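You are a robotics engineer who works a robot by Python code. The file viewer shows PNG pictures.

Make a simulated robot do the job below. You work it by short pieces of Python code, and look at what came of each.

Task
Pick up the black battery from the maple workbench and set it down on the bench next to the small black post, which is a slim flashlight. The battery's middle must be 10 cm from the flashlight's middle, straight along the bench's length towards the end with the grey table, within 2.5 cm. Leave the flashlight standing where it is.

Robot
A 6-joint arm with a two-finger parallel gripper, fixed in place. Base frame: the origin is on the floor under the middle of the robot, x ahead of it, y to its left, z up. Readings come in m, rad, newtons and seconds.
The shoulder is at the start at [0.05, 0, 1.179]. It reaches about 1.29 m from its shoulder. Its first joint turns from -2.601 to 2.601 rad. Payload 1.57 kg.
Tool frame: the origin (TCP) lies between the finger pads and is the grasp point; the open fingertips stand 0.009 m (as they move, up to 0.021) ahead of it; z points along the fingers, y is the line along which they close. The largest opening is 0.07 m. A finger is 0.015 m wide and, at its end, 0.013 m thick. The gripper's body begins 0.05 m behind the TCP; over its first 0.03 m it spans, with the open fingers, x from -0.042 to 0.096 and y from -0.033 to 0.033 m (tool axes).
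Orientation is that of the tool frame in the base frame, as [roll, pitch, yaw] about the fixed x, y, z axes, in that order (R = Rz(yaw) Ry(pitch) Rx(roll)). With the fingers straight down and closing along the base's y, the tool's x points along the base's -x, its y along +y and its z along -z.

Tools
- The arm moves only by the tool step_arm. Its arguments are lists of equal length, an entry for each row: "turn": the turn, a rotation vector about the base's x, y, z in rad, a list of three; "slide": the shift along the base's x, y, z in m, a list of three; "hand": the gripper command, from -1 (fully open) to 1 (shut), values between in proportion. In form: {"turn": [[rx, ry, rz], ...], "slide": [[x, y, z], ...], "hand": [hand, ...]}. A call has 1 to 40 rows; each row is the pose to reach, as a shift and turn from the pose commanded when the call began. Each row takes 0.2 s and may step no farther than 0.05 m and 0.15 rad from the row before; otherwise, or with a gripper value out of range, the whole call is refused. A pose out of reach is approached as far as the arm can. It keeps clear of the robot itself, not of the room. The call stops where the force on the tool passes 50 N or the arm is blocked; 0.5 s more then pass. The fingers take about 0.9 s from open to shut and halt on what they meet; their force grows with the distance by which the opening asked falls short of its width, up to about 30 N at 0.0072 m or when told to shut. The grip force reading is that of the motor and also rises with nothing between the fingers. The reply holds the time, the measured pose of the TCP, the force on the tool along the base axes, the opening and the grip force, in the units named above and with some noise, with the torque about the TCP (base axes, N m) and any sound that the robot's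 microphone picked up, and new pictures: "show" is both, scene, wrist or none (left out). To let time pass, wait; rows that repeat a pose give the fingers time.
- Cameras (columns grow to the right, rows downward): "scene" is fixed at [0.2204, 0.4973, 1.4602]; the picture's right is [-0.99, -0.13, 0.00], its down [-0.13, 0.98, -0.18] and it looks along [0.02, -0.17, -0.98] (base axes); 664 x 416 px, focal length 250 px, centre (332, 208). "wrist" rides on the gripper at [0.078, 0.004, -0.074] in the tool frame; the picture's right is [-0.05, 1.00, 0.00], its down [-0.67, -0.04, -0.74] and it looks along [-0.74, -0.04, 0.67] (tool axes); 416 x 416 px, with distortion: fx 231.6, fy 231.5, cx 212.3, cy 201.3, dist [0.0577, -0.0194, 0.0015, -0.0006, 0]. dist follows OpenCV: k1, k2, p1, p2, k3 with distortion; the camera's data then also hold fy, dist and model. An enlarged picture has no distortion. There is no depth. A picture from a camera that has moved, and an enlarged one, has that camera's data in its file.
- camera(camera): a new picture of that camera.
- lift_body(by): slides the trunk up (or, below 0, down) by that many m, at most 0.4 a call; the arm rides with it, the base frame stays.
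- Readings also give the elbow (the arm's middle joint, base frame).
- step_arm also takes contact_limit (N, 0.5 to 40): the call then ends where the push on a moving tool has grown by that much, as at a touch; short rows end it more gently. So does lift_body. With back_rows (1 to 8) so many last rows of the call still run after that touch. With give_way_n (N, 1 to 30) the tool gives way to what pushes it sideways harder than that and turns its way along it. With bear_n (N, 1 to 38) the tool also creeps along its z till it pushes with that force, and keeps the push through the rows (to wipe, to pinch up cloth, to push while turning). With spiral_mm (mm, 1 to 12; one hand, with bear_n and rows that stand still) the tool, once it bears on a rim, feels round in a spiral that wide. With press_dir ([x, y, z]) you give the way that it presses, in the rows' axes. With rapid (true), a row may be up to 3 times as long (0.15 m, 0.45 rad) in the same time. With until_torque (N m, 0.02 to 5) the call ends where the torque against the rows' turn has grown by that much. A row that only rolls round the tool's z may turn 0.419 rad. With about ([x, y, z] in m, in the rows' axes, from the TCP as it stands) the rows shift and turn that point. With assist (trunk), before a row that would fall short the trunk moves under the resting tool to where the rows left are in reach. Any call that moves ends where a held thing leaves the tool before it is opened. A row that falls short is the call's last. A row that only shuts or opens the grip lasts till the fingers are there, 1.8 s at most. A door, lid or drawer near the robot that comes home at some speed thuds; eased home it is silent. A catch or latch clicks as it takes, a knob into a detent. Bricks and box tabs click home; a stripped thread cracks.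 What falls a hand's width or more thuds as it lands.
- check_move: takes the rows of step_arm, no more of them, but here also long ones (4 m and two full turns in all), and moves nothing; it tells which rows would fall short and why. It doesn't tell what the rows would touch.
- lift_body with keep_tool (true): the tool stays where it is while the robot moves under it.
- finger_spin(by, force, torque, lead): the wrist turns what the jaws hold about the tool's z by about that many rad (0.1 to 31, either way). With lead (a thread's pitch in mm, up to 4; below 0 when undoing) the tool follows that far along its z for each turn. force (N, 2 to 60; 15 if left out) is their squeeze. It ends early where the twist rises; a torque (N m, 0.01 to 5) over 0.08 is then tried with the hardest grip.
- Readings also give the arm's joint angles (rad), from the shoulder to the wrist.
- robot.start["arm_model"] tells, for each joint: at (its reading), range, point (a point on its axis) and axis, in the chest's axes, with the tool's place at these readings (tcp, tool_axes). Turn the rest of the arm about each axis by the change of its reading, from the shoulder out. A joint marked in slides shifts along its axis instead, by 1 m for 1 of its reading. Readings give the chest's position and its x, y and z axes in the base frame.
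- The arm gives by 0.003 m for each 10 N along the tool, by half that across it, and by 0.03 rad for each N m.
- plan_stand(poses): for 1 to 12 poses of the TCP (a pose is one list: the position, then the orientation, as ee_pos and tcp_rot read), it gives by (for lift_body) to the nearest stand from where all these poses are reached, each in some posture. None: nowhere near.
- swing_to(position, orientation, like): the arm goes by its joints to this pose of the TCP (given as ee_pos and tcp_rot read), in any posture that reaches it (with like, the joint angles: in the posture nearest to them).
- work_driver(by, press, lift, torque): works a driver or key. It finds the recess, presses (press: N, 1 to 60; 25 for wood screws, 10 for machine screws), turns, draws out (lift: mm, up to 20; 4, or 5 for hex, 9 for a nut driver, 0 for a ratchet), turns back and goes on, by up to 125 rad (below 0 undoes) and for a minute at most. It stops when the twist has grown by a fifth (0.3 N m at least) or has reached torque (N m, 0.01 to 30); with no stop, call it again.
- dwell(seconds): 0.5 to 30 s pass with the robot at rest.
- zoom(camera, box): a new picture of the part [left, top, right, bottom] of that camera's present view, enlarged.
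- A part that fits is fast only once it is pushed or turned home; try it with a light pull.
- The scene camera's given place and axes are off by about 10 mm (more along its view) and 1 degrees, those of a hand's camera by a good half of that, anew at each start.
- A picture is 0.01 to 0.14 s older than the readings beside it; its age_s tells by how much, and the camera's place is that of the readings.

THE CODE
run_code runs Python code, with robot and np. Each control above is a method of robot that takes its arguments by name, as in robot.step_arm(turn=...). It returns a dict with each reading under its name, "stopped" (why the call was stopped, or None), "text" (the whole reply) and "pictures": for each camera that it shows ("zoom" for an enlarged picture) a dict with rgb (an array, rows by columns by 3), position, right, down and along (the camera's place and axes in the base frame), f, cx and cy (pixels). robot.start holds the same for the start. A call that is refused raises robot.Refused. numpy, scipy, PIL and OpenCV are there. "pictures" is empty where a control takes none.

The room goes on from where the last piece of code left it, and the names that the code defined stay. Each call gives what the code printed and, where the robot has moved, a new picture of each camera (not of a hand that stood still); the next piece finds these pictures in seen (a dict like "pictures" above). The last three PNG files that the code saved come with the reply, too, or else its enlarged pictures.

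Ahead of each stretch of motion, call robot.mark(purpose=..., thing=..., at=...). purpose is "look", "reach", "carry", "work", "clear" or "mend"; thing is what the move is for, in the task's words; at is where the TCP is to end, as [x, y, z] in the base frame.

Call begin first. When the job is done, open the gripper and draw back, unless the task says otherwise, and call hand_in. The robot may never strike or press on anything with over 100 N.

Request:
begin()

```text
The code runs in /workdir/runs/start0.
clock: 0.0
ee_pos: [0.5775, 0.4324, 0.9928]
tcp_rot: [-3.14, 0.002, 3.141]
force: [0.3, 0.1, -0.7]
moment: [-0.04, -0.03, 0.01]
opening: 0.0696
grasp_force: 0.0
joint angles: [-0.686, 0.0, 0.086, 0.115, 0.0, -1.569, 0.686]
elbow: [0.4998, 0.3666, 1.1781]
trunk travel left (down, up): [-0.674, 0.296]
chest position: [0.0004, 0.0007, 1.178]
chest axes: [[1.0, 0.0, -0.0001], [0.0, 1.0, -0.0001], [0.0001, 0.0001, 1.0]]
at 0 s; pictures: scene, wrist
```

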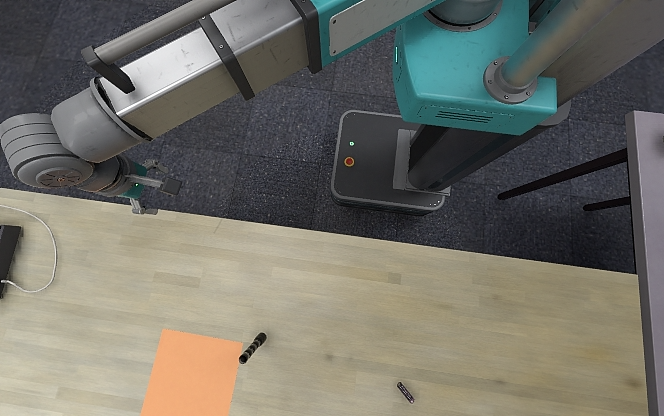

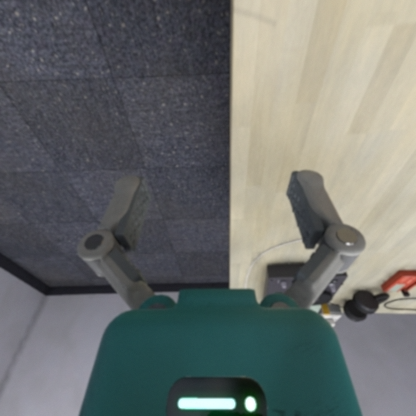

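```python
import json
for k,v in robot.start.items():
    if k!='pictures': print(k, v)
for c,p in robot.start['pictures'].items():
    print(c, {k:v for k,v in p.items() if k!='rgb'})
z1=robot.zoom(camera='scene', box=[370,360,440,416])
z2=robot.zoom(camera='scene', box=[220,315,290,380])
z3=robot.zoom(camera='scene', box=[464,80,664,416])
for z in (z1,z2,z3):
    p=z['pictures']['zoom']; print({k:v for k,v in p.items() if k!='rgb'}, p['rgb'].shape)
```

```text
stopped None
text clock: 0.0
ee_pos: [0.5775, 0.4324, 0.9928]
tcp_rot: [-3.14, 0.002, 3.141]
force: [0.3, 0.1, -0.7]
moment: [-0.04, -0.03, 0.01]
opening: 0.0696
grasp_force: 0.0
joint angles: [-0.686, 0.0, 0.086, 0.115, 0.0, -1.569, 0.686]
elbow: [0.4998, 0.3666, 1.1781]
trunk travel left (down, up): [-0.674, 0.296]
chest position: [0.0004, 0.0007, 1.178]
chest axes: [[1.0, 0.0, -0.0001], [0.0, 1.0, -0.0001], [0.0001, 0.0001, 1.0]]
clock 0.0
ee_pos [0.5775, 0.4324, 0.9928]
tcp_rot [-3.14, 0.002, 3.141]
force [0.3, 0.1, -0.7]
moment [-0.04, -0.03, 0.01]
opening 0.0696
grasp_force 0.0
joint angles [-0.686, 0.0, 0.086, 0.115, 0.0, -1.569, 0.686]
elbow [0.4998, 0.3666, 1.1781]
trunk travel left (down, up) [-0.674, 0.296]
chest position [0.0004, 0.0007, 1.178]
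chest axes [[1.0, 0.0, -0.0001], [0.0, 1.0, -0.0001], [0.0001, 0.0001, 1.0]]
arm_model {'at': [-0.68644, 0.0, 0.08535, 0.11606, -0.00052, -1.5694, 0.68661], 'range': [[-2.56563, 2.56563], [0.0, 0.0], [0.0, 0.31416], [0.0, 0.31416], [-2.86234, 2.86234], [-2.00713, 2.00713], [-3.00197, 3.00197]], 'point': [[0.0499, -0.0001, -0.1098], [0.0499, -0.0001, 0.0002], [0.3945, 0.2822, 0.0002], [0.4997, 0.3684, 0.0002], [0.4997, 0.3684, 0.0002], [0.5771, 0.4318, 0.0002], [0.5772, 0.4318, -0.0648]], 'axis': [[0.0001, 0.0001, -1.0], [0.0, 0.0, 0.0], [0.7736, 0.6337, 0.0001], [0.7736, 0.6337, 0.0001], [0.7736, 0.6337, 0.0001], [0.6337, -0.7736, 0.0004], [0.0014, 0.0006, -1.0]], 'slides': [False, False, True, True, False, False, False], 'tcp': [0.5774, 0.4319, -0.1859], 'tool_axes': [[-1.0, 0.0002, -0.0014], [0.0003, 1.0, 0.0006], [0.0014, 0.0006, -1.0]]}
scene {'position': array([0.2204, 0.4973, 1.4602]), 'right': array([-0.9915, -0.1305,  0.    ]), 'down': array([-0.1284,  0.976 , -0.1759]), 'along': array([ 0.023 , -0.1744, -0.9844]), 'f': 249.9, 'cx': 332.0, 'cy': 208.0, 'age_s': 0.03}
wrist {'position': array([0.4996, 0.4359, 1.0653]), 'right': array([5.260e-02, 9.986e-01, 4.000e-04]), 'down': array([ 0.6645, -0.0354,  0.7464]), 'along': array([ 0.7454, -0.0389, -0.6655]), 'f': 231.6, 'cx': 212.3, 'cy': 201.3, 'fy': 231.5, 'dist': array([ 0.0577, -0.0194,  0.0015, -0.0006,  0.    ]), 'model': 'radial', 'age_s': 0.043}
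{'position': array([0.2204, 0.4973, 1.4602]), 'right': array([-0.9915, -0.1305,  0.    ]), 'down': array([-0.1284,  0.976 , -0.1759]), 'along': array([ 0.023 , -0.1744, -0.9844]), 'f': 1856.3, 'cx': -210.3, 'cy': -1129.1, 'age_s': 0.03} (416, 664, 3)
{'position': array([0.2204, 0.4973, 1.4602]), 'right': array([-0.9915, -0.1305,  0.    ]), 'down': array([-0.1284,  0.976 , -0.1759]), 'along': array([ 0.023 , -0.1744, -0.9844]), 'f': 1599.3, 'cx': 824.8, 'cy': -684.8, 'age_s': 0.03} (416, 664, 3)
{'position': array([0.2204, 0.4973, 1.4602]), 'right': array([-0.9915, -0.1305,  0.    ]), 'down': array([-0.1284,  0.976 , -0.1759]), 'along': array([ 0.023 , -0.1744, -0.9844]), 'f': 309.4, 'cx': 253.0, 'cy': 158.5, 'age_s': 0.03} (416, 664, 3)
at 0 s; pictures: 002_zoom.png, 003_zoom.png, 004_zoom.png
```

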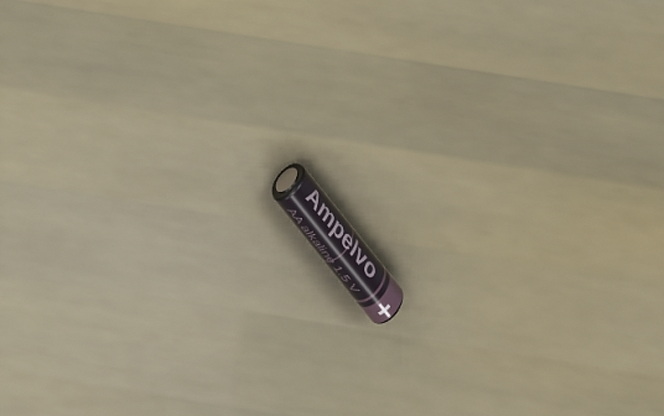

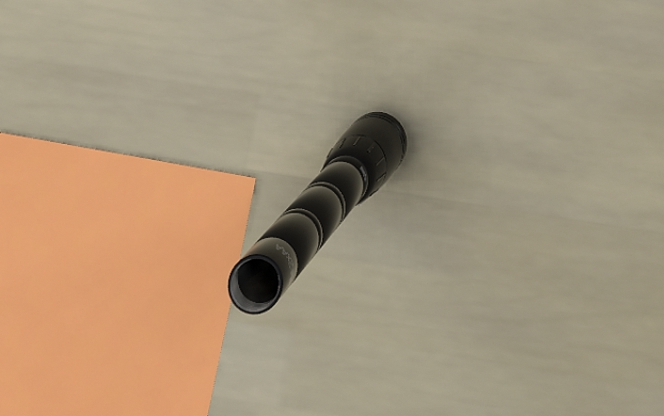

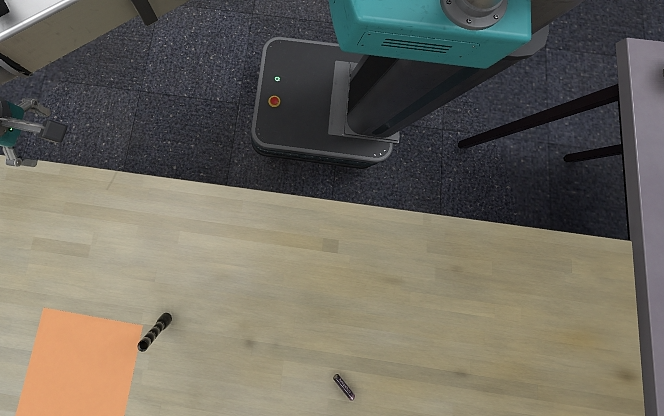

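```python
import cv2
from PIL import Image
def ray(p,u,v):
    if 'dist' in p and p.get('dist') is not None:
        K=np.array([[p['f'],0,p['cx']],[0,p.get('fy',p['f']),p['cy']],[0,0,1.]])
        x,y=cv2.undistortPoints(np.array([[[u,v]]],float),K,np.array(p['dist'],float))[0,0]
    else:
        x=(u-p['cx'])/p['f']; y=(v-p['cy'])/p['f']
    d=np.array(p['along'])+x*np.array(p['right'])+y*np.array(p['down'])
    return np.array(p['position']), d/np.linalg.norm(d)
def onz(p,u,v,z):
    o,d=ray(p,u,v); return o+d*(z-o[2])/d[2]
def tri(rs):
    A=np.zeros((3,3));b=np.zeros(3)
    for o,d in rs:
        M=np.eye(3)-np.outer(d,d);A+=M;b+=M@o
    x=np.linalg.solve(A,b)
    return x,[np.linalg.norm(np.cross(x-o,d)) for o,d in rs]
S=robot.start['pictures']['scene'];W=robot.start['pictures']['wrist']
Z1=z1['pictures']['zoom'];Z2=z2['pictures']['zoom']
for z in (0.75,0.8,0.85,0.9,0.95):
    a=onz(Z1,287,180,z+.007);b=onz(Z1,389,309,z+.007)
    print(z,a.round(4),b.round(4),np.linalg.norm(a-b).round(4),'fl',onz(Z2,380,138,z).round(4),'edge',onz(S,0,187,z).round(3),onz(S,636,274,z).round(3), onz(W,231,10,z).round(3), onz(W,230,280,z).round(3))
za=robot.zoom(camera='scene', box=[0,190,110,310])
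zb=robot.zoom(camera='wrist', box=[230,215,350,335])
zc=robot.zoom(camera='scene', box=[110,140,260,250])
```

```text
0.75 [0.009  0.8011 0.757 ] [-0.0284  0.8359  0.757 ] 0.0511 fl [0.3741 0.7378 0.75  ] edge [1.21  0.436 0.75 ] [-0.618  0.445  0.75 ] [0.553 0.453 0.75 ] [1.241 0.455 0.75 ]
0.8 [0.0241 0.7795 0.807 ] [-0.0107  0.8118  0.807 ] 0.0475 fl [0.3633 0.7209 0.8   ] edge [1.14  0.441 0.8  ] [-0.559  0.449  0.8  ] [0.544 0.45  0.8  ] [1.124 0.452 0.8  ]
0.85 [0.0391 0.7579 0.857 ] [0.0069 0.7877 0.857 ] 0.0438 fl [0.3525 0.7039 0.85  ] edge [1.071 0.445 0.85 ] [-0.5    0.453  0.85 ] [0.536 0.448 0.85 ] [1.006 0.449 0.85 ]
0.9 [0.0541 0.7363 0.907 ] [0.0246 0.7637 0.907 ] 0.0402 fl [0.3417 0.687  0.9   ] edge [1.001 0.449 0.9  ] [-0.441  0.456  0.9  ] [0.528 0.445 0.9  ] [0.889 0.446 0.9  ]
0.95 [0.0692 0.7147 0.957 ] [0.0423 0.7396 0.957 ] 0.0366 fl [0.3309 0.6701 0.95  ] edge [0.931 0.454 0.95 ] [-0.382  0.46   0.95 ] [0.519 0.442 0.95 ] [0.771 0.443 0.95 ]
at 0 s; pictures: 005_zoom.png, 006_zoom.png, 007_zoom.png
```

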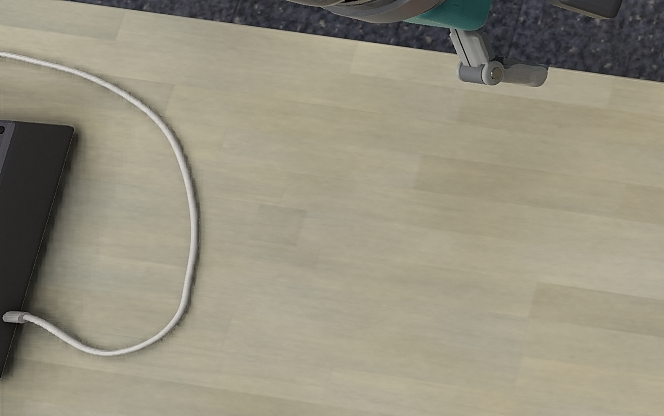

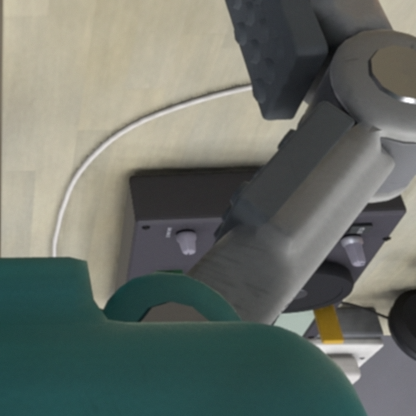

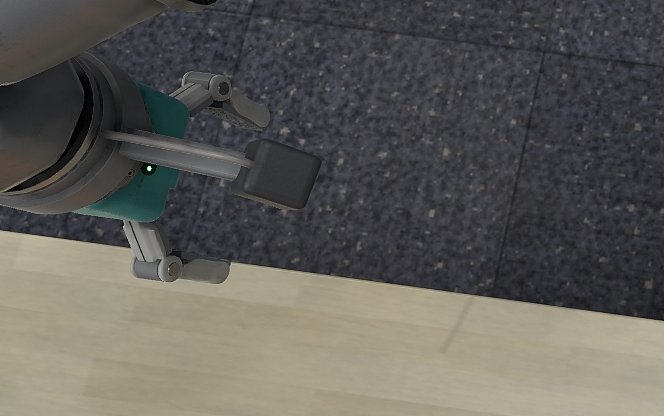

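```python
ZA=za['pictures']['zoom'];ZB=zb['pictures']['zoom'];ZC=zc['pictures']['zoom']
print('box corner',tri([ray(ZA,77,130),ray(ZB,133,171)]))
print('scratch end',tri([ray(ZC,443,351),ray(W,277,23)]))
print('scratch start',tri([ray(ZC,470,297),ray(W,236,10)]))
zd=robot.zoom(camera='wrist', box=[216,0,416,200])
ze=robot.zoom(camera='scene', box=[60,190,260,320])
from scipy.spatial.transform import Rotation as Rot
for yaw in (np.pi-0.75, np.pi-0.75+np.pi):
    print(yaw, robot.plan_stand(poses=[[-0.01,0.82,0.76,np.pi,0,yaw],[-0.01,0.82,0.9,np.pi,0,yaw],[0.274,0.738,0.76,np.pi,0,yaw]])['text'])
```

```text
box corner (array([1.04223322, 0.54247546, 0.79715332]), [np.float64(0.0036915379124760417), np.float64(0.003691537912475786)])
scratch end (array([0.55705583, 0.49236759, 0.76696908]), [np.float64(0.008605127609241982), np.float64(0.008605127609242052)])
scratch start (array([0.54846755, 0.45061076, 0.75565714]), [np.float64(0.008023304332778923), np.float64(0.008023304332778867)])
2.391592653589793 by: None
5.533185307179586 by: None
at 0 s; pictures: scene, wrist, 008_zoom.png, 009_zoom.png
```

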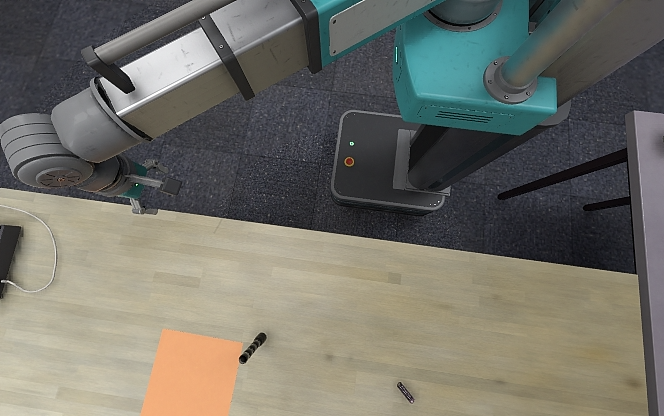

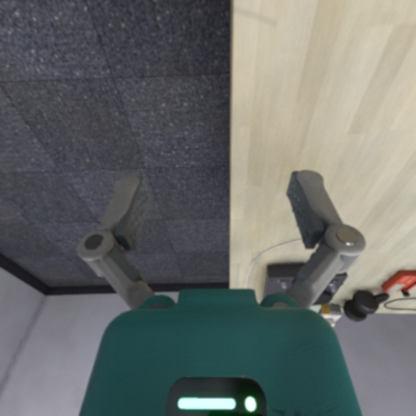

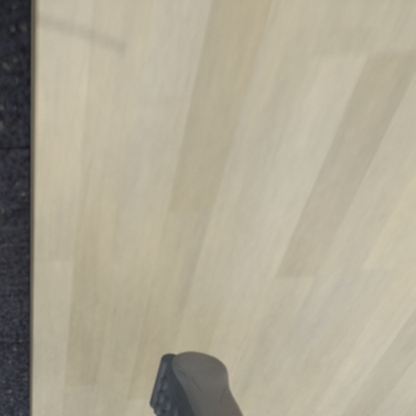

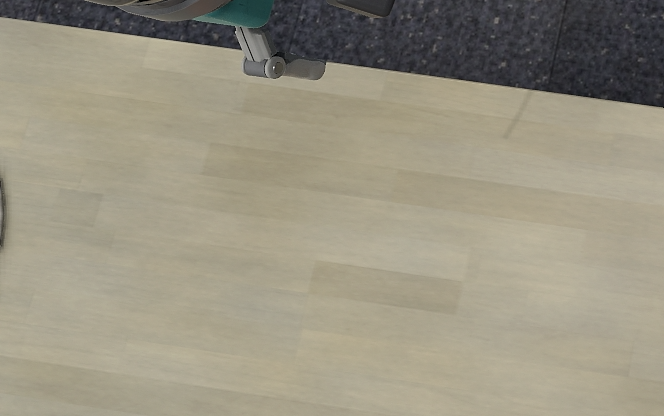

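```python
for dz in (-0.02,-0.05,-0.1,-0.23,0.05):
    print(dz, robot.check_move(turn=[[0,0,0]],slide=[[0,0,dz]],hand=[-1])['text'])
for rz in (-0.75,0,0.82,2.39):
    print(rz, robot.check_move(turn=[[0,0,rz]],slide=[[-0.587,0.386,0]],hand=[-1])['text'])
for yaw in (np.pi-0.75, np.pi-0.75+np.pi):
    print(yaw, robot.plan_stand(poses=[[-0.01,0.82,0.76,np.pi,0,yaw],[0.274,0.738,0.76,np.pi,0,yaw]])['text'])
ZD=zd['pictures']['zoom'];ZE=ze['pictures']['zoom']
print(tri([ray(ZE,313,261),ray(ZD,276,276)]))
print(tri([ray(ZE,309,294),ray(ZD,315,275)]))
print(tri([ray(ZE,462,282),ray(ZD,368,53)]))
print(tri([ray(ZE,505,137),ray(ZD,125,47)]))
```

```text
-0.02 would fall short: row 1 (row 1: the arm can't take that pose from this posture; short by 0.02 m and 0.0 rad; no clear posture reaches the last pose from here; with assist the robot looks for a place from which the rows are in reach)
-0.05 would fall short: row 1 (row 1: the arm can't take that pose from this posture; short by 0.049 m and 0.0 rad; the last pose is in reach with the trunk moved by -0.05 m; with assist the robot looks for a place from which the rows are in reach)
-0.1 would fall short: row 1 (row 1: the arm can't take that pose from this posture; short by 0.099 m and 0.0 rad; the last pose is in reach with the trunk moved by -0.1 m; with assist the robot looks for a place from which the rows are in reach)
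-0.23 would fall short: row 1 (row 1: the arm can't take that pose from this posture; short by 0.229 m and 0.0 rad; no clear posture reaches the last pose from here; with assist the robot looks for a place from which the rows are in reach)
0.05 would fall short: row 1 (row 1: the arm can't take that pose from this posture; short by 0.051 m and 0.0 rad; the last pose is in reach with the trunk moved by 0.05 m; with assist the robot looks for a place from which the rows are in reach)
-0.75 every row is in reach
0 every row is in reach
0.82 every row is in reach
2.39 would fall short: row 1 (row 1: the arm can't take that pose from this posture; short by 0.012 m and 0.035 rad; another posture of the arm reaches the last pose; with assist the robot looks for a place from which the rows are in reach)
2.391592653589793 by: None
5.533185307179586 by: None
(array([0.68088485, 0.60698179, 0.78576635]), [np.float64(0.0034537624328249503), np.float64(0.003453762432825121)])
(array([0.682363  , 0.63394475, 0.78142564]), [np.float64(0.005104748539067186), np.float64(0.005104748539067164)])
(array([0.56583236, 0.6125851 , 0.76964579]), [np.float64(0.00594207211152886), np.float64(0.005942072111528969)])
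(array([0.55801717, 0.49198056, 0.7652112 ]), [np.float64(0.007847766233628624), np.float64(0.00784776623362845)])
at 0 s; pictures: scene, wrist
```

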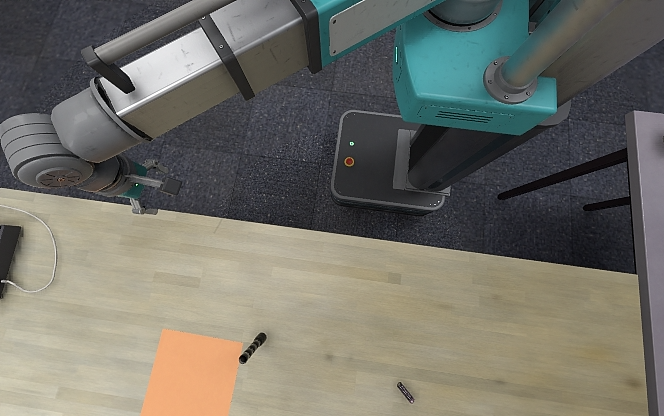

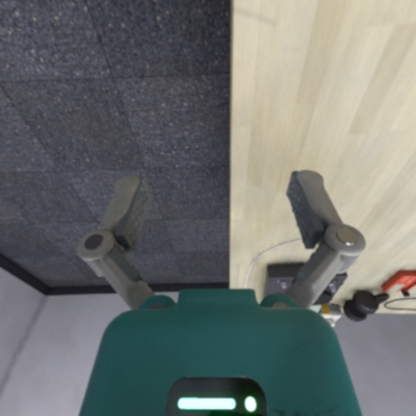

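```python
zt=0.76
fb=onz(Z2,378,141,zt)
o,d=ray(Z2,256,285)
t=np.dot(fb[:2]-o[:2],d[:2])/np.dot(d[:2],d[:2]); print('flash base',fb,'top',o+t*d)
a=onz(Z1,287,180,zt+.007);b=onz(Z1,389,309,zt+.007); bat=(a+b)/2; ang=np.arctan2(*(b-a)[[1,0]]); print(bat,ang,ang-np.pi)
def prof(n,ramp=0.25):
    t=(np.arange(n)+0.5)/n
    v=np.minimum(1,np.minimum(t,1-t)/ramp); v=np.sin(v*np.pi/2)
    return np.cumsum(v)/v.sum()
def rows(dp,rz,h0,h1,n):
    s=prof(n)
    return dict(turn=[[0,0,float(rz*k)] for k in s],slide=[[float(x) for x in np.array(dp)*k] for k in s],hand=[float(h0+(h1-h0)*k) for k in s])
p0=np.array(robot.start['ee_pos'])
dp=np.array([bat[0]-p0[0],bat[1]-p0[1],0])
R1=rows(dp,ang-np.pi,-1,-0.2,19)
print(np.linalg.norm(np.diff(np.array([[0,0,0]]+R1['slide']),axis=0),axis=1).round(3))
print(robot.check_move(**R1)['text'])
for z in (0.7428,0.7928,0.78):
    print(z,robot.plan_stand(poses=[[-0.01,0.82,z,np.pi,0,2.39],[0.274,0.738,z,np.pi,0,2.39]])['text'])
```

```text
flash base [0.37258698 0.73565432 0.76      ] top [0.37317219 0.73527864 0.90042864]
[-0.00643159  0.81394084  0.767     ] 2.3940277926439624 -0.7475648609458307
[0.007 0.021 0.033 0.041 0.045 0.045 0.045 0.045 0.045 0.045 0.045 0.045
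 0.045 0.045 0.045 0.041 0.033 0.021 0.007]
every row is in reach
0.7428 by: None
0.7928 by: -0.2
0.78 by: None
at 0 s; pictures: scene, wrist
```

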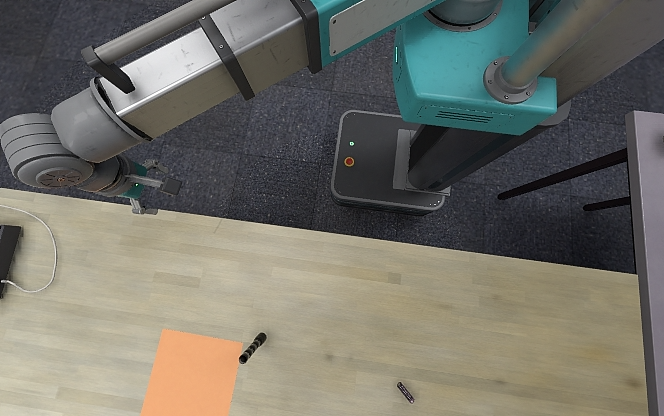

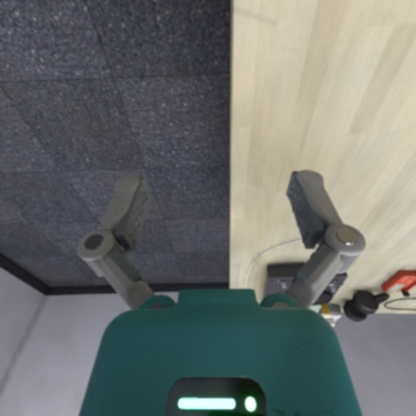

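```python
robot.mark(purpose="reach",thing="black battery",at=[float(bat[0]),float(bat[1]),0.782])
r1=robot.step_arm(**R1,show='both')
print(r1['text'])
W1=r1['pictures']['wrist']
def proj(p,X):
    v=np.array(X)-p['position']; c=np.array([v@p['right'],v@p['down'],v@p['along']])
    K=np.array([[p['f'],0,p['cx']],[0,p.get('fy',p['f']),p['cy']],[0,0,1.]])
    return cv2.projectPoints(c[None],np.zeros(3),np.zeros(3),K,np.array(p.get('dist',np.zeros(5)),float))[0][0,0]
print(proj(W1,bat),proj(W1,fb))
```

```text
clock: 4.3
ee_pos: [-0.0064, 0.8126, 0.9923]
tcp_rot: [3.137, 0.001, 2.398]
force: [-0.2, 0.5, -0.9]
moment: [-0.04, -0.02, 0.01]
opening: 0.0416
grasp_force: 0.1
joint angles: [-1.641, 0.0, 0.155, 0.18, -0.005, -1.569, 2.386]
elbow: [-0.0007, 0.7125, 1.178]
joints allow a turn about the tool's z of: [0.524, -5.236]
trunk travel left (down, up): [-0.674, 0.296]
chest position: [0.0002, 0.0007, 1.178]
chest axes: [[1.0, 0.0, 0.0001], [0.0, 1.0, -0.0001], [-0.0001, 0.0001, 1.0]]
[210.37879977  45.23325873] [312.30515274 218.65776845]
at 4 s; pictures: scene, wrist
```

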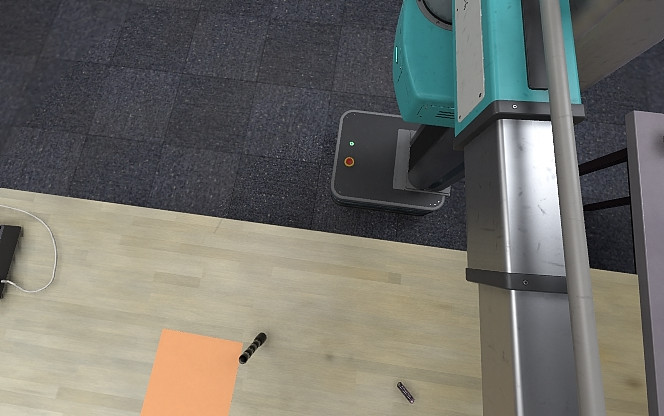

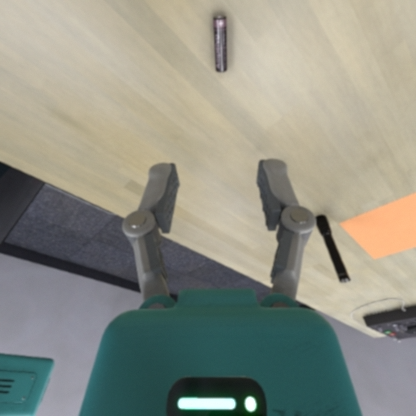

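```python
zf=robot.zoom(camera='wrist', box=[180,3,260,83]); ZF=zf['pictures']['zoom']
zg=robot.zoom(camera='wrist', box=[296,195,396,295]); ZG=zg['pictures']['zoom']
zh=robot.zoom(camera='wrist', box=[130,120,310,300]); ZH=zh['pictures']['zoom']
print({k:v for k,v in ZF.items() if k!='rgb'})
```

```text
{'position': array([-0.0609,  0.871 ,  1.0653]), 'right': array([0.716 , 0.6981, 0.004 ]), 'down': array([ 0.4622, -0.4783,  0.7467]), 'along': array([ 0.5232, -0.5328, -0.665 ]), 'f': 1220.6, 'cx': 167.6, 'cy': 1024.7, 'age_s': 0.048}
at 4 s; pictures: 032_zoom.png, 033_zoom.png, 034_zoom.png
```

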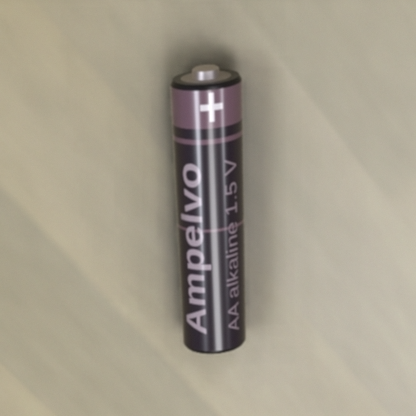

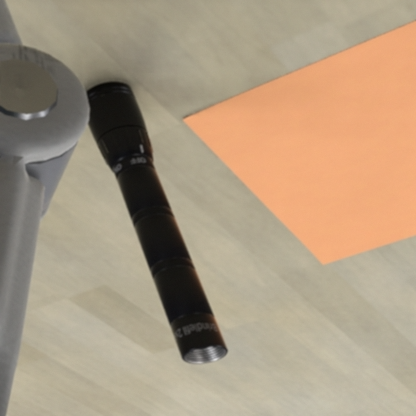

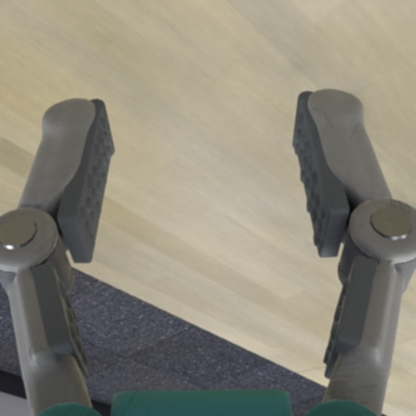

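```python
print('plus end',tri([ray(Z1,389,310),ray(ZF,206,80)]))
print('minus end',tri([ray(Z1,287,181),ray(ZF,215,343)]))
print('paper corner',tri([ray(Z2,255,178),ray(ZG,183,119)]))
print('paper corner2',tri([ray(S,163,329),ray(ZG,324,265)]))
print('flash top',tri([ray(Z2,256,285),ray(ZG,205,354)]))
print('flash base',tri([ray(Z2,378,141),ray(ZG,108,94)]))
for z in (0.755,0.76,0.765,0.77,0.775,0.78):
    a=onz(ZF,206,80,z);b=onz(ZF,215,343,z)
    w=np.linalg.norm(onz(ZF,178,212,z)-onz(ZF,244,211,z))
    print(z,((a+b)/2).round(4),np.linalg.norm(a-b).round(4),w.round(4),np.arctan2(*(a-b)[[1,0]]).round(3))
# fingertips in the tool frame
def toolR(r): return Rot.from_euler('xyz',r['tcp_rot']).as_matrix()
Rt=toolR(r1);pt=np.array(r1['ee_pos'])
for (u,v,s) in ((103,100,-1),(114,150,-1),(301,93,1),(293,143,1),(91,261,-1),(320,256,1)):
    o,d=ray(ZH,u,v);o=Rt.T@(o-pt);d=Rt.T@d
    print((o+d*(s*0.0208-o[1])/d[1]).round(4))
```

```text
plus end (array([-0.02020912,  0.83400666,  0.76896688]), [np.float64(0.005385067131409686), np.float64(0.0053850671314099804)])
minus end (array([0.01582481, 0.80138509, 0.765984  ]), [np.float64(0.005606884358019176), np.float64(0.005606884358018905)])
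paper corner (array([0.42335017, 0.76248   , 0.75964169]), [np.float64(0.00673471115601816), np.float64(0.006734711156017982)])
paper corner2 (array([0.63726674, 0.75720538, 0.7622565 ]), [np.float64(0.007873380077561479), np.float64(0.007873380077561522)])
flash top (array([0.37782024, 0.7435789 , 0.89416535]), [np.float64(0.005680315089410341), np.float64(0.005680315089410566)])
flash base (array([0.37746476, 0.74367027, 0.75727066]), [np.float64(0.007679120921209734), np.float64(0.007679120921209586)])
0.755 [0.0046 0.8192 0.755 ] 0.0498 0.0144 2.409
0.76 [0.0035 0.8201 0.76  ] 0.049 0.0142 2.409
0.765 [0.0025 0.8209 0.765 ] 0.0482 0.014 2.409
0.77 [0.0014 0.8217 0.77  ] 0.0474 0.0137 2.409
0.775 [3.000e-04 8.226e-01 7.750e-01] 0.0466 0.0135 2.409
0.78 [-7.000e-04  8.234e-01  7.800e-01] 0.0458 0.0133 2.409
[-0.0073 -0.0208  0.0361]
[-0.0251 -0.0208  0.036 ]
[ 0.0257  0.0208 -0.0057]
[ 0.0135  0.0208 -0.0042]
[-0.0183 -0.0208 -0.006 ]
[ 0.0175  0.0208 -0.0308]
at 4 s; pictures: none, as the robot has not moved
```

```python
def pair(P,r,L,Rr,gap):
    Rt=toolR(r);pt=np.array(r['ee_pos'])
    o,d1=ray(P,*L);_,d2=ray(P,*Rr);o=Rt.T@(o-pt);d1=Rt.T@d1;d2=Rt.T@d2
    t,res,_,_=np.linalg.lstsq(np.c_[-d1,d2],np.array([0,gap,0]),rcond=None)
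    return (o+t[0]*d1).round(4),(o+t[1]*d2).round(4),o.round(4)
print(pair(ZH,r1,(103,100),(301,93),0.0416))
print(pair(ZH,r1,(114,150),(293,143),0.0416))
print(pair(ZH,r1,(91,261),(320,256),0.0416))
print(pair(W,robot.start,(141,176),(293,172),0.0696))
print(Rt.T@(np.array([0.002,0.8212,0.767])-pt))
```

```text
(array([ 0.008 , -0.016 ,  0.0169]), array([0.0077, 0.0256, 0.0167]), array([ 0.0796,  0.0064, -0.0731]))
(array([-0.0075, -0.0162,  0.0176]), array([-0.0075,  0.0254,  0.0177]), array([ 0.0796,  0.0064, -0.0731]))
(array([-0.002 , -0.0163, -0.0172]), array([-0.0022,  0.0253, -0.0175]), array([ 0.0796,  0.0064, -0.0731]))
(array([ 0.007 , -0.0333,  0.0081]), array([0.0062, 0.0363, 0.0075]), array([ 0.0778,  0.0033, -0.0727]))
[-1.35792007e-04  1.09813738e-02  2.25353059e-01]
at 4 s; pictures: none, as the robot has not moved
```

```python
robot.mark(purpose="reach",thing="black battery",at=[-0.001,0.818,0.782])
r2=robot.lift_body(by=-0.165)
print(r2['text'])
c2=robot.camera(camera='wrist'); W2=c2['pictures']['wrist']; print(c2['text'])
u,v=proj(W2,[0.002,0.8212,0.767]);print(u,v)
zi=robot.zoom(camera='wrist', box=[int(u-65),int(v-65),int(u+65),int(v+65)]); ZI=zi['pictures']['zoom']
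print({k:v for k,v in ZI.items() if k!='rgb'})
```

```text
clock: 6.8
ee_pos: [-0.0061, 0.8133, 0.8271]
tcp_rot: [3.137, 0.001, 2.397]
force: [-0.3, -0.4, -0.3]
moment: [-0.02, 0.0, 0.01]
opening: 0.0416
grasp_force: 0.0
joint angles: [-1.641, 0.0, 0.155, 0.18, -0.005, -1.569, 2.386]
elbow: [0.0023, 0.7131, 1.0145]
trunk travel left (down, up): [-0.509, 0.461]
chest position: [-0.0004, 0.0003, 1.0138]
chest axes: [[1.0, 0.0, 0.0001], [0.0, 1.0, -0.0001], [-0.0001, 0.0001, 1.0]]
taken
228.01287582163707 128.33416939134264
{'position': array([-0.061 ,  0.8703,  0.8998]), 'right': array([0.7154, 0.6986, 0.006 ]), 'down': array([ 0.4624, -0.4799,  0.7455]), 'along': array([ 0.5237, -0.5306, -0.6664]), 'f': 745.0, 'cx': 157.9, 'cy': 440.5, 'age_s': 0.034}
at 7 s; pictures: scene, wrist, 037_zoom.png
```

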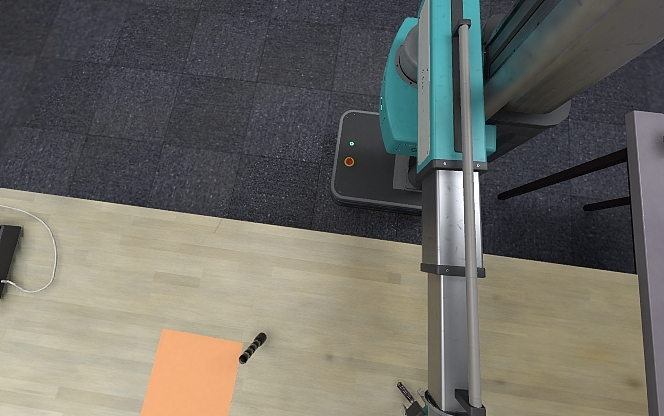

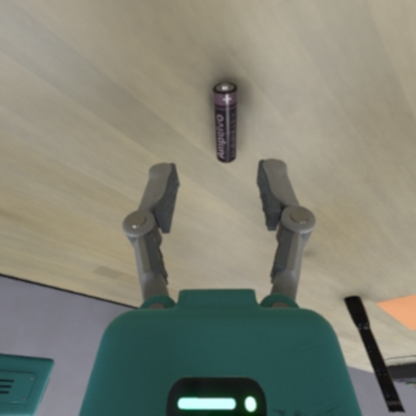

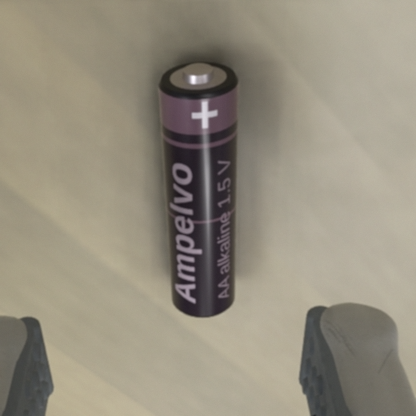

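```python
print('nub',tri([ray(ZF,205,68),ray(ZI,198,69)]))
print('plus face',tri([ray(ZF,206,78),ray(ZI,198,79)]))
print('cross',tri([ray(ZF,211,106),ray(ZI,204,115)]))
Rt=toolR(r2);pt=np.array(r2['ee_pos'])
print('cam',Rt.T@(ZI['position']-pt))
print(pair(ZI,r2,(38,319),(311,307),0.0416))
for z in (0.76,0.765,0.77,0.775):
    a=onz(ZI,198,69,z);b=onz(ZI,201,303,z)
    w=np.linalg.norm(onz(ZI,166,200,z)-onz(ZI,235,200,z))
    print(z,((a+b)/2).round(4),np.linalg.norm(a-b).round(4),w.round(4),np.arctan2(*(a-b)[[1,0]]).round(3),(Rt.T@((a+b)/2-pt)).round(4))
zj=robot.zoom(camera='wrist', box=[296,280,416,416]); ZJ=zj['pictures']['zoom']
zk=robot.zoom(camera='scene', box=[370,360,450,416]); ZK=zk['pictures']['zoom']
```

```text
nub (array([-0.01721284,  0.83759789,  0.76398615]), [np.float64(0.0006311636359920802), np.float64(0.0006311636359922156)])
plus face (array([-0.01606579,  0.83661012,  0.76445543]), [np.float64(0.000720758449619824), np.float64(0.0007207584496197773)])
cross (array([-0.01330845,  0.83502102,  0.77176069]), [np.float64(0.000726698578607909), np.float64(0.0007266985786076588)])
cam [ 0.07892607  0.00504574 -0.07275656]
(array([ 0.0073, -0.017 ,  0.0174]), array([0.0073, 0.0246, 0.0174]), array([ 0.0789,  0.005 , -0.0728]))
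0.76 [0.0031 0.8183 0.76  ] 0.0527 0.0143 2.398 [-0.0033  0.0096  0.0671]
0.765 [8.000e-04 8.201e-01 7.650e-01] 0.0508 0.0138 2.398 [-0.0004  0.0094  0.0621]
0.77 [-0.0015  0.822   0.77  ] 0.0489 0.0133 2.398 [0.0026 0.0092 0.0571]
0.775 [-0.0038  0.8239  0.775 ] 0.0471 0.0128 2.398 [0.0055 0.0091 0.0521]
at 7 s; pictures: 039_zoom.png, 040_zoom.png
```

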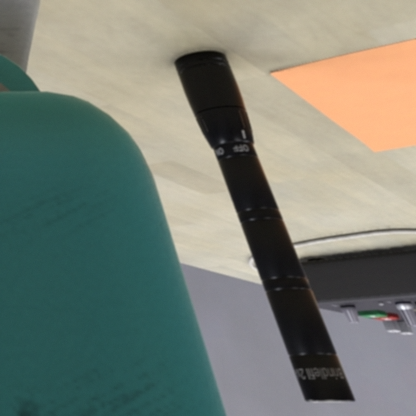

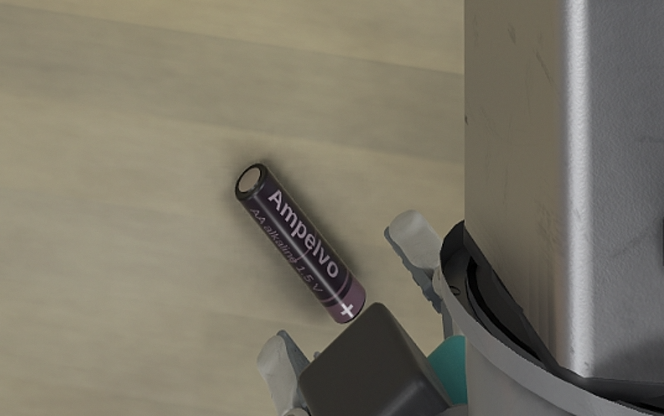

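```python
d=Rt@np.array([-0.0005,0.0056,0]);d[2]=0
robot.mark(purpose="reach",thing="black battery",at=[float(pt[0]+d[0]),float(pt[1]+d[1]),0.780])
r3=robot.step_arm(**rows(d,0,-0.2,-0.2,2))
r4=robot.lift_body(by=-0.047,contact_limit=6)
print(r4['text'])
zl=robot.zoom(camera='wrist', box=[140,100,300,260]); ZL=zl['pictures']['zoom']
```

```text
clock: 11.1
ee_pos: [-0.0006, 0.8174, 0.7801]
tcp_rot: [3.137, 0.001, 2.397]
force: [-0.7, 0.4, 0.6]
moment: [0.05, -0.01, 0.01]
opening: 0.0416
grasp_force: 0.1
joint angles: [-1.635, 0.0, 0.155, 0.182, -0.005, -1.569, 2.379]
elbow: [0.004, 0.7182, 0.9648]
trunk travel left (down, up): [-0.462, 0.508]
chest position: [0.0005, -0.0013, 0.9682]
chest axes: [[1.0, 0.0, 0.0], [0.0, 1.0, -0.0001], [0.0, 0.0001, 1.0]]
at 11 s; pictures: scene, wrist, 043_zoom.png
```

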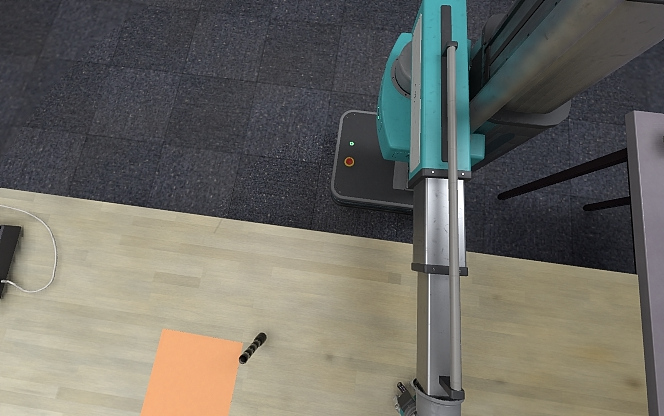

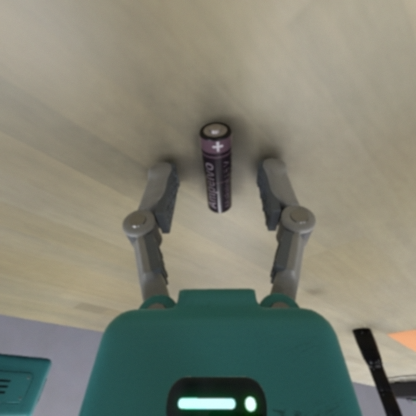

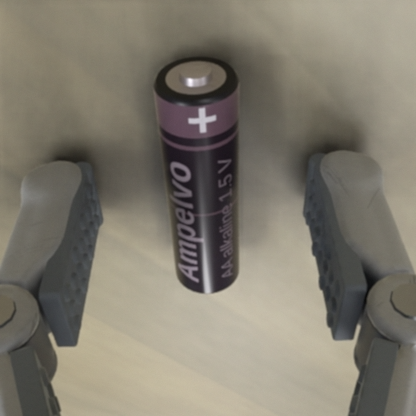

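```python
print('nub',tri([ray(ZF,205,68),ray(ZI,198,69),ray(ZL,196,70)]), tri([ray(ZI,198,69),ray(ZL,196,70)]))
print('cross',tri([ray(ZF,211,106),ray(ZI,204,115),ray(ZL,202,120)]))
Rt=toolR(r4);pt=np.array(r4['ee_pos'])
print(pair(ZL,r4,(91,163),(313,154),0.0416))
print(pair(ZL,r4,(154,82),(240,79),0.0140))
```

```text
nub (array([-0.01839237,  0.83788129,  0.76800666]), [np.float64(0.0011755610426525834), np.float64(0.0004983122110822866), np.float64(0.0009833164500761386)]) (array([-0.02064588,  0.83909566,  0.7727347 ]), [np.float64(0.0002840714801427718), np.float64(0.00028407148014268787)])
cross (array([-0.01435317,  0.83514553,  0.77460129]), [np.float64(0.0012940441073960337), np.float64(0.00042610069507340693), np.float64(0.0010604322168389646)])
(array([ 0.006 , -0.0187,  0.0161]), array([0.006 , 0.0229, 0.016 ]), array([ 0.0777,  0.0034, -0.0742]))
(array([ 0.024 , -0.005 ,  0.0137]), array([0.0238, 0.009 , 0.0136]), array([ 0.0777,  0.0034, -0.0742]))
at 11 s; pictures: none, as the robot has not moved
```

```python
robot.mark(purpose="reach",thing="black battery",at=[float(x) for x in r4['ee_pos']])
r5=robot.step_arm(turn=[[0,0,0]]*2,slide=[[0,0,0]]*2,hand=[0.4,0.8],show='wrist')
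print(r5['text'])
zm=robot.zoom(camera='wrist', box=[140,100,300,260]); ZM=zm['pictures']['zoom']
```

```text
clock: 12.8
ee_pos: [-0.0008, 0.8175, 0.7801]
tcp_rot: [3.137, 0.003, 2.397]
force: [0.8, -0.7, -0.2]
mean force: [-0.08, 0.05, 0.01]
moment: [-0.01, 0.03, 0.02]
opening: 0.014
grasp_force: 25.6
joint angles: [-1.635, 0.0, 0.157, 0.182, -0.005, -1.569, 2.379]
elbow: [0.004, 0.7182, 0.9648]
joints allow a turn about the tool's z of: [0.524, -5.236]
trunk travel left (down, up): [-0.462, 0.508]
chest position: [0.0004, -0.0013, 0.9682]
chest axes: [[1.0, 0.0, 0.0001], [0.0, 1.0, -0.0001], [-0.0001, 0.0001, 1.0]]
at 13 s; pictures: scene, wrist, 046_zoom.png
```

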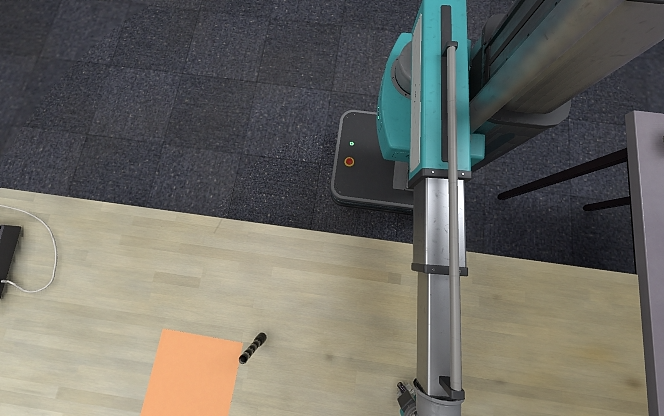

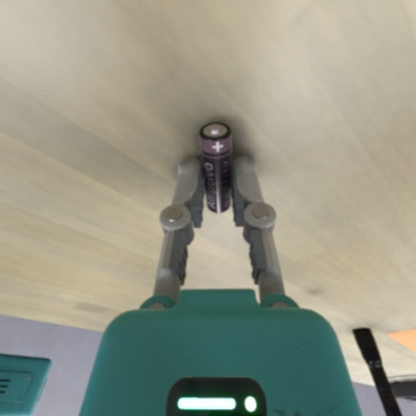

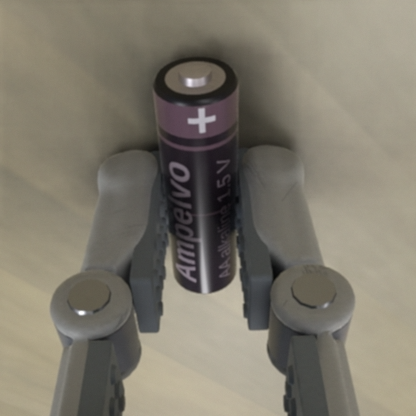

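```python
goal=np.array([0.279,0.741,0.780])
robot.mark(purpose="carry",thing="black battery",at=[float(x) for x in goal])
dp=goal-np.array(r5['ee_pos']);dp[2]=0
R2=rows(dp,0,0.8,0.8,10)
chk=robot.check_move(**R2)['text'];print(chk)
r6=robot.lift_body(by=0.05)
print(r6['text'])
if r6['stopped'] is None and r6['opening']>0.011 and 'every row' in chk:
    W6=robot.camera(camera='wrist')['pictures']['wrist']
    r7=robot.step_arm(**R2,show='both'); print(r7['text'])
    W7=r7['pictures']['wrist']
    print(proj(W7,[0.379,0.741,0.758]))
```

```text
every row is in reach
clock: 13.9
ee_pos: [-0.0019, 0.8179, 0.8314]
tcp_rot: [3.137, 0.001, 2.397]
force: [-0.8, -0.2, -1.0]
moment: [0.0, 0.0, 0.01]
opening: 0.014
grasp_force: 25.9
joint angles: [-1.635, 0.0, 0.157, 0.182, -0.005, -1.569, 2.379]
elbow: [0.0055, 0.7172, 1.0169]
trunk travel left (down, up): [-0.512, 0.458]
chest position: [-0.0002, 0.0009, 1.0158]
chest axes: [[1.0, 0.0, 0.0001], [0.0, 1.0, -0.0001], [-0.0001, 0.0001, 1.0]]
clock: 16.4
ee_pos: [0.2785, 0.7392, 0.8303]
tcp_rot: [3.137, 0.001, 2.397]
force: [-0.6, 0.6, -0.5]
moment: [0.03, 0.0, 0.0]
opening: 0.014
grasp_force: 25.6
joint angles: [-1.272, 0.0, 0.134, 0.159, -0.003, -1.567, 2.016]
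elbow: [0.2456, 0.6431, 1.0158]
joints allow a turn about the tool's z of: [0.873, -4.887]
trunk travel left (down, up): [-0.512, 0.458]
chest position: [-0.0002, 0.0009, 1.0161]
chest axes: [[1.0, 0.0, 0.0001], [0.0, 1.0, -0.0001], [-0.0001, 0.0001, 1.0]]
[293.82000391 188.88799263]
at 16 s; pictures: scene, wrist
```

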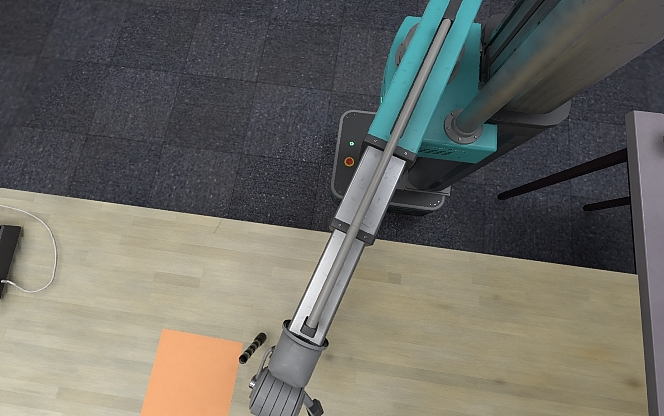

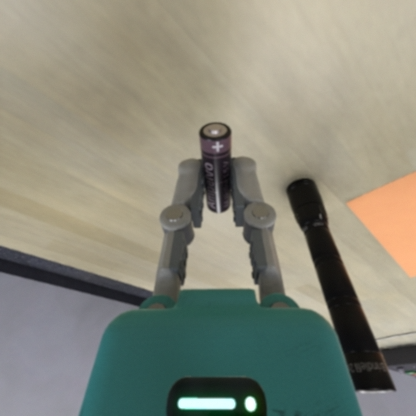

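```python
zn=robot.zoom(camera='wrist', box=[260,150,370,260]); ZN=zn['pictures']['zoom']
zo=robot.zoom(camera='scene', box=[210,310,350,416]); ZO=zo['pictures']['zoom']
print(ZN['position'],W7['position'])
for z in (0.755,0.758,0.761): print(onz(W7,301,188,z), onz(W7,346,202,z))
```

```text
[0.2236 0.7953 0.9042] [0.2236 0.7953 0.9042]
[0.38580263 0.74497968 0.755     ] [0.43342552 0.76479731 0.755     ]
[0.38254119 0.74599149 0.758     ] [0.42920651 0.76541063 0.758     ]
[0.37927974 0.74700329 0.761     ] [0.42498749 0.76602396 0.761     ]
at 16 s; pictures: 053_zoom.png, 054_zoom.png
```

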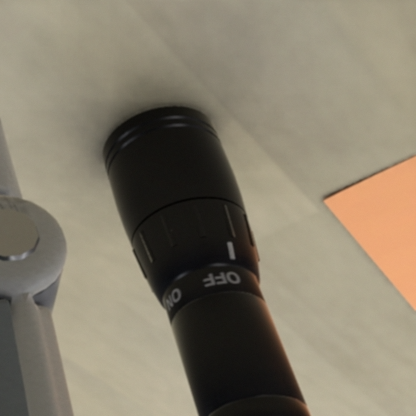

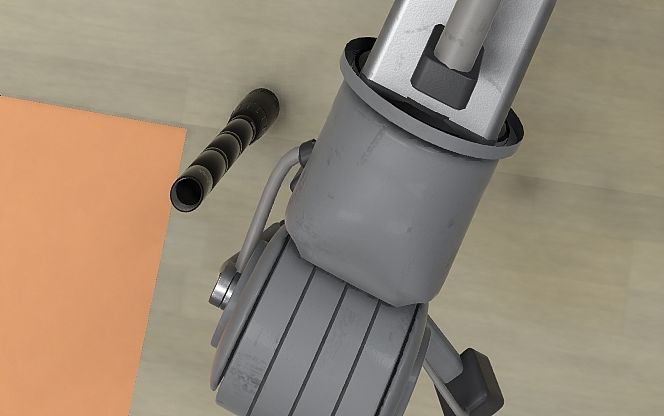

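```python
robot.mark(purpose="carry",thing="black battery",at=[0.279,0.740,0.779])
r8=robot.lift_body(by=-0.0515,contact_limit=3)
print(r8['text'])
zp=robot.zoom(camera='wrist', box=[140,100,300,260]); ZP=zp['pictures']['zoom']
```

```text
clock: 20.1
ee_pos: [0.2781, 0.7394, 0.7806]
tcp_rot: [3.137, 0.001, 2.397]
force: [0.2, 1.3, 6.7]
moment: [-0.02, -0.03, -0.01]
opening: 0.014
grasp_force: 24.9
joint angles: [-1.272, 0.0, 0.134, 0.159, -0.003, -1.567, 2.016]
elbow: [0.2473, 0.6482, 0.9654]
trunk travel left (down, up): [-0.462, 0.508]
chest position: [-0.001, -0.0001, 0.967]
chest axes: [[1.0, 0.0, 0.0002], [0.0, 1.0, 0.0004], [-0.0002, -0.0004, 1.0]]
stopped: the force on the tool changed by as much as was asked; the commanded pose is now the measured one
at 20 s; pictures: scene, wrist, 056_zoom.png
```

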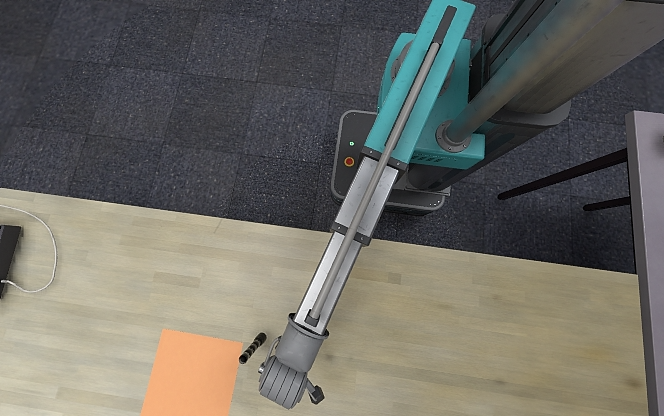

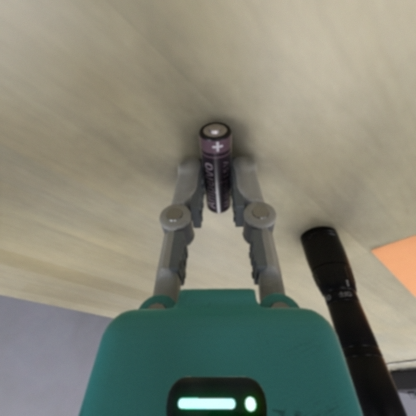

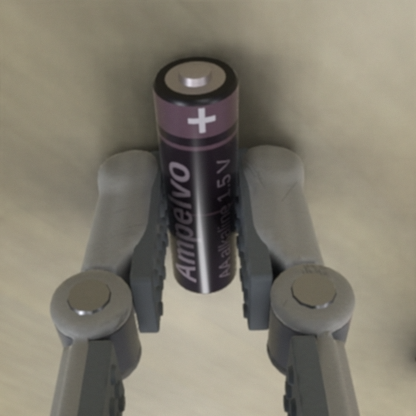

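```python
robot.mark(purpose="clear",thing="black battery",at=[0.278,0.739,0.98])
hs=[0.65,0.5,0.25,-0.2]
r9=robot.step_arm(turn=[[0,0,0]]*len(hs),slide=[[0,0,0]]*len(hs),hand=hs,show='wrist')
print(r9['text'])
zq=robot.zoom(camera='wrist', box=[140,100,300,260]); ZQ=zq['pictures']['zoom']
```

```text
clock: 21.9
ee_pos: [0.2784, 0.7398, 0.7801]
tcp_rot: [3.139, 0.002, 2.398]
force: [-0.4, 0.2, 0.0]
mean force: [0.35, 0.59, 4.09]
moment: [0.01, -0.02, 0.01]
opening: 0.0421
grasp_force: 0.1
joint angles: [-1.272, 0.0, 0.136, 0.159, -0.003, -1.567, 2.016]
elbow: [0.2473, 0.6482, 0.9654]
joints allow a turn about the tool's z of: [0.873, -4.887]
trunk travel left (down, up): [-0.462, 0.508]
chest position: [-0.0008, 0.0003, 0.9669]
chest axes: [[1.0, 0.0, 0.0], [0.0, 1.0, -0.0001], [0.0, 0.0001, 1.0]]
at 22 s; pictures: scene, wrist, 059_zoom.png
```

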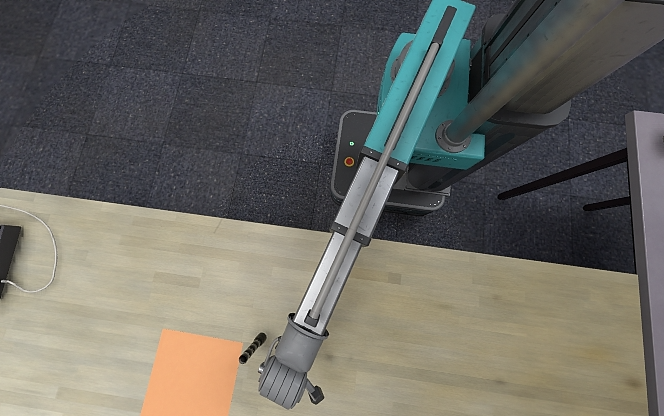

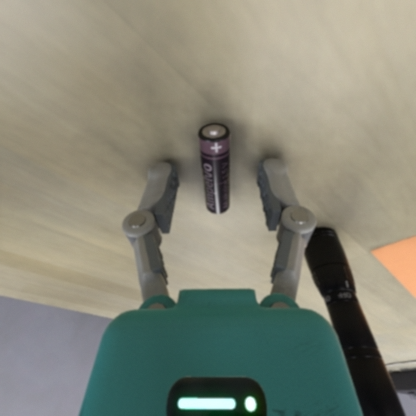

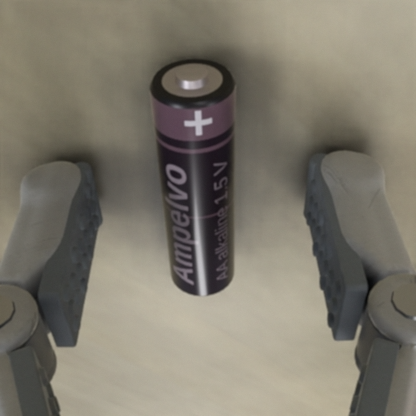

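```python
robot.mark(purpose="clear",thing="black battery",at=[0.278,0.740,0.99])
r10=robot.lift_body(by=0.21)
print(r10['text'])
W10=robot.camera(camera='wrist')['pictures']['wrist']
zr=robot.zoom(camera='wrist', box=[170,0,350,180]); ZR=zr['pictures']['zoom']
zs=robot.zoom(camera='scene', box=[220,305,340,385]); ZS=zs['pictures']['zoom']
```

```text
clock: 24.8
ee_pos: [0.2795, 0.7391, 0.9903]
tcp_rot: [3.139, 0.002, 2.398]
force: [1.1, 0.1, 0.0]
moment: [-0.05, 0.04, 0.01]
opening: 0.0421
grasp_force: 0.0
joint angles: [-1.272, 0.0, 0.134, 0.159, -0.003, -1.567, 2.016]
elbow: [0.2487, 0.645, 1.1782]
trunk travel left (down, up): [-0.672, 0.298]
chest position: [-0.0002, 0.0009, 1.1752]
chest axes: [[1.0, 0.0, 0.0], [0.0, 1.0, -0.0001], [0.0, 0.0001, 1.0]]
at 25 s; pictures: scene, wrist, 063_zoom.png, 064_zoom.png
```

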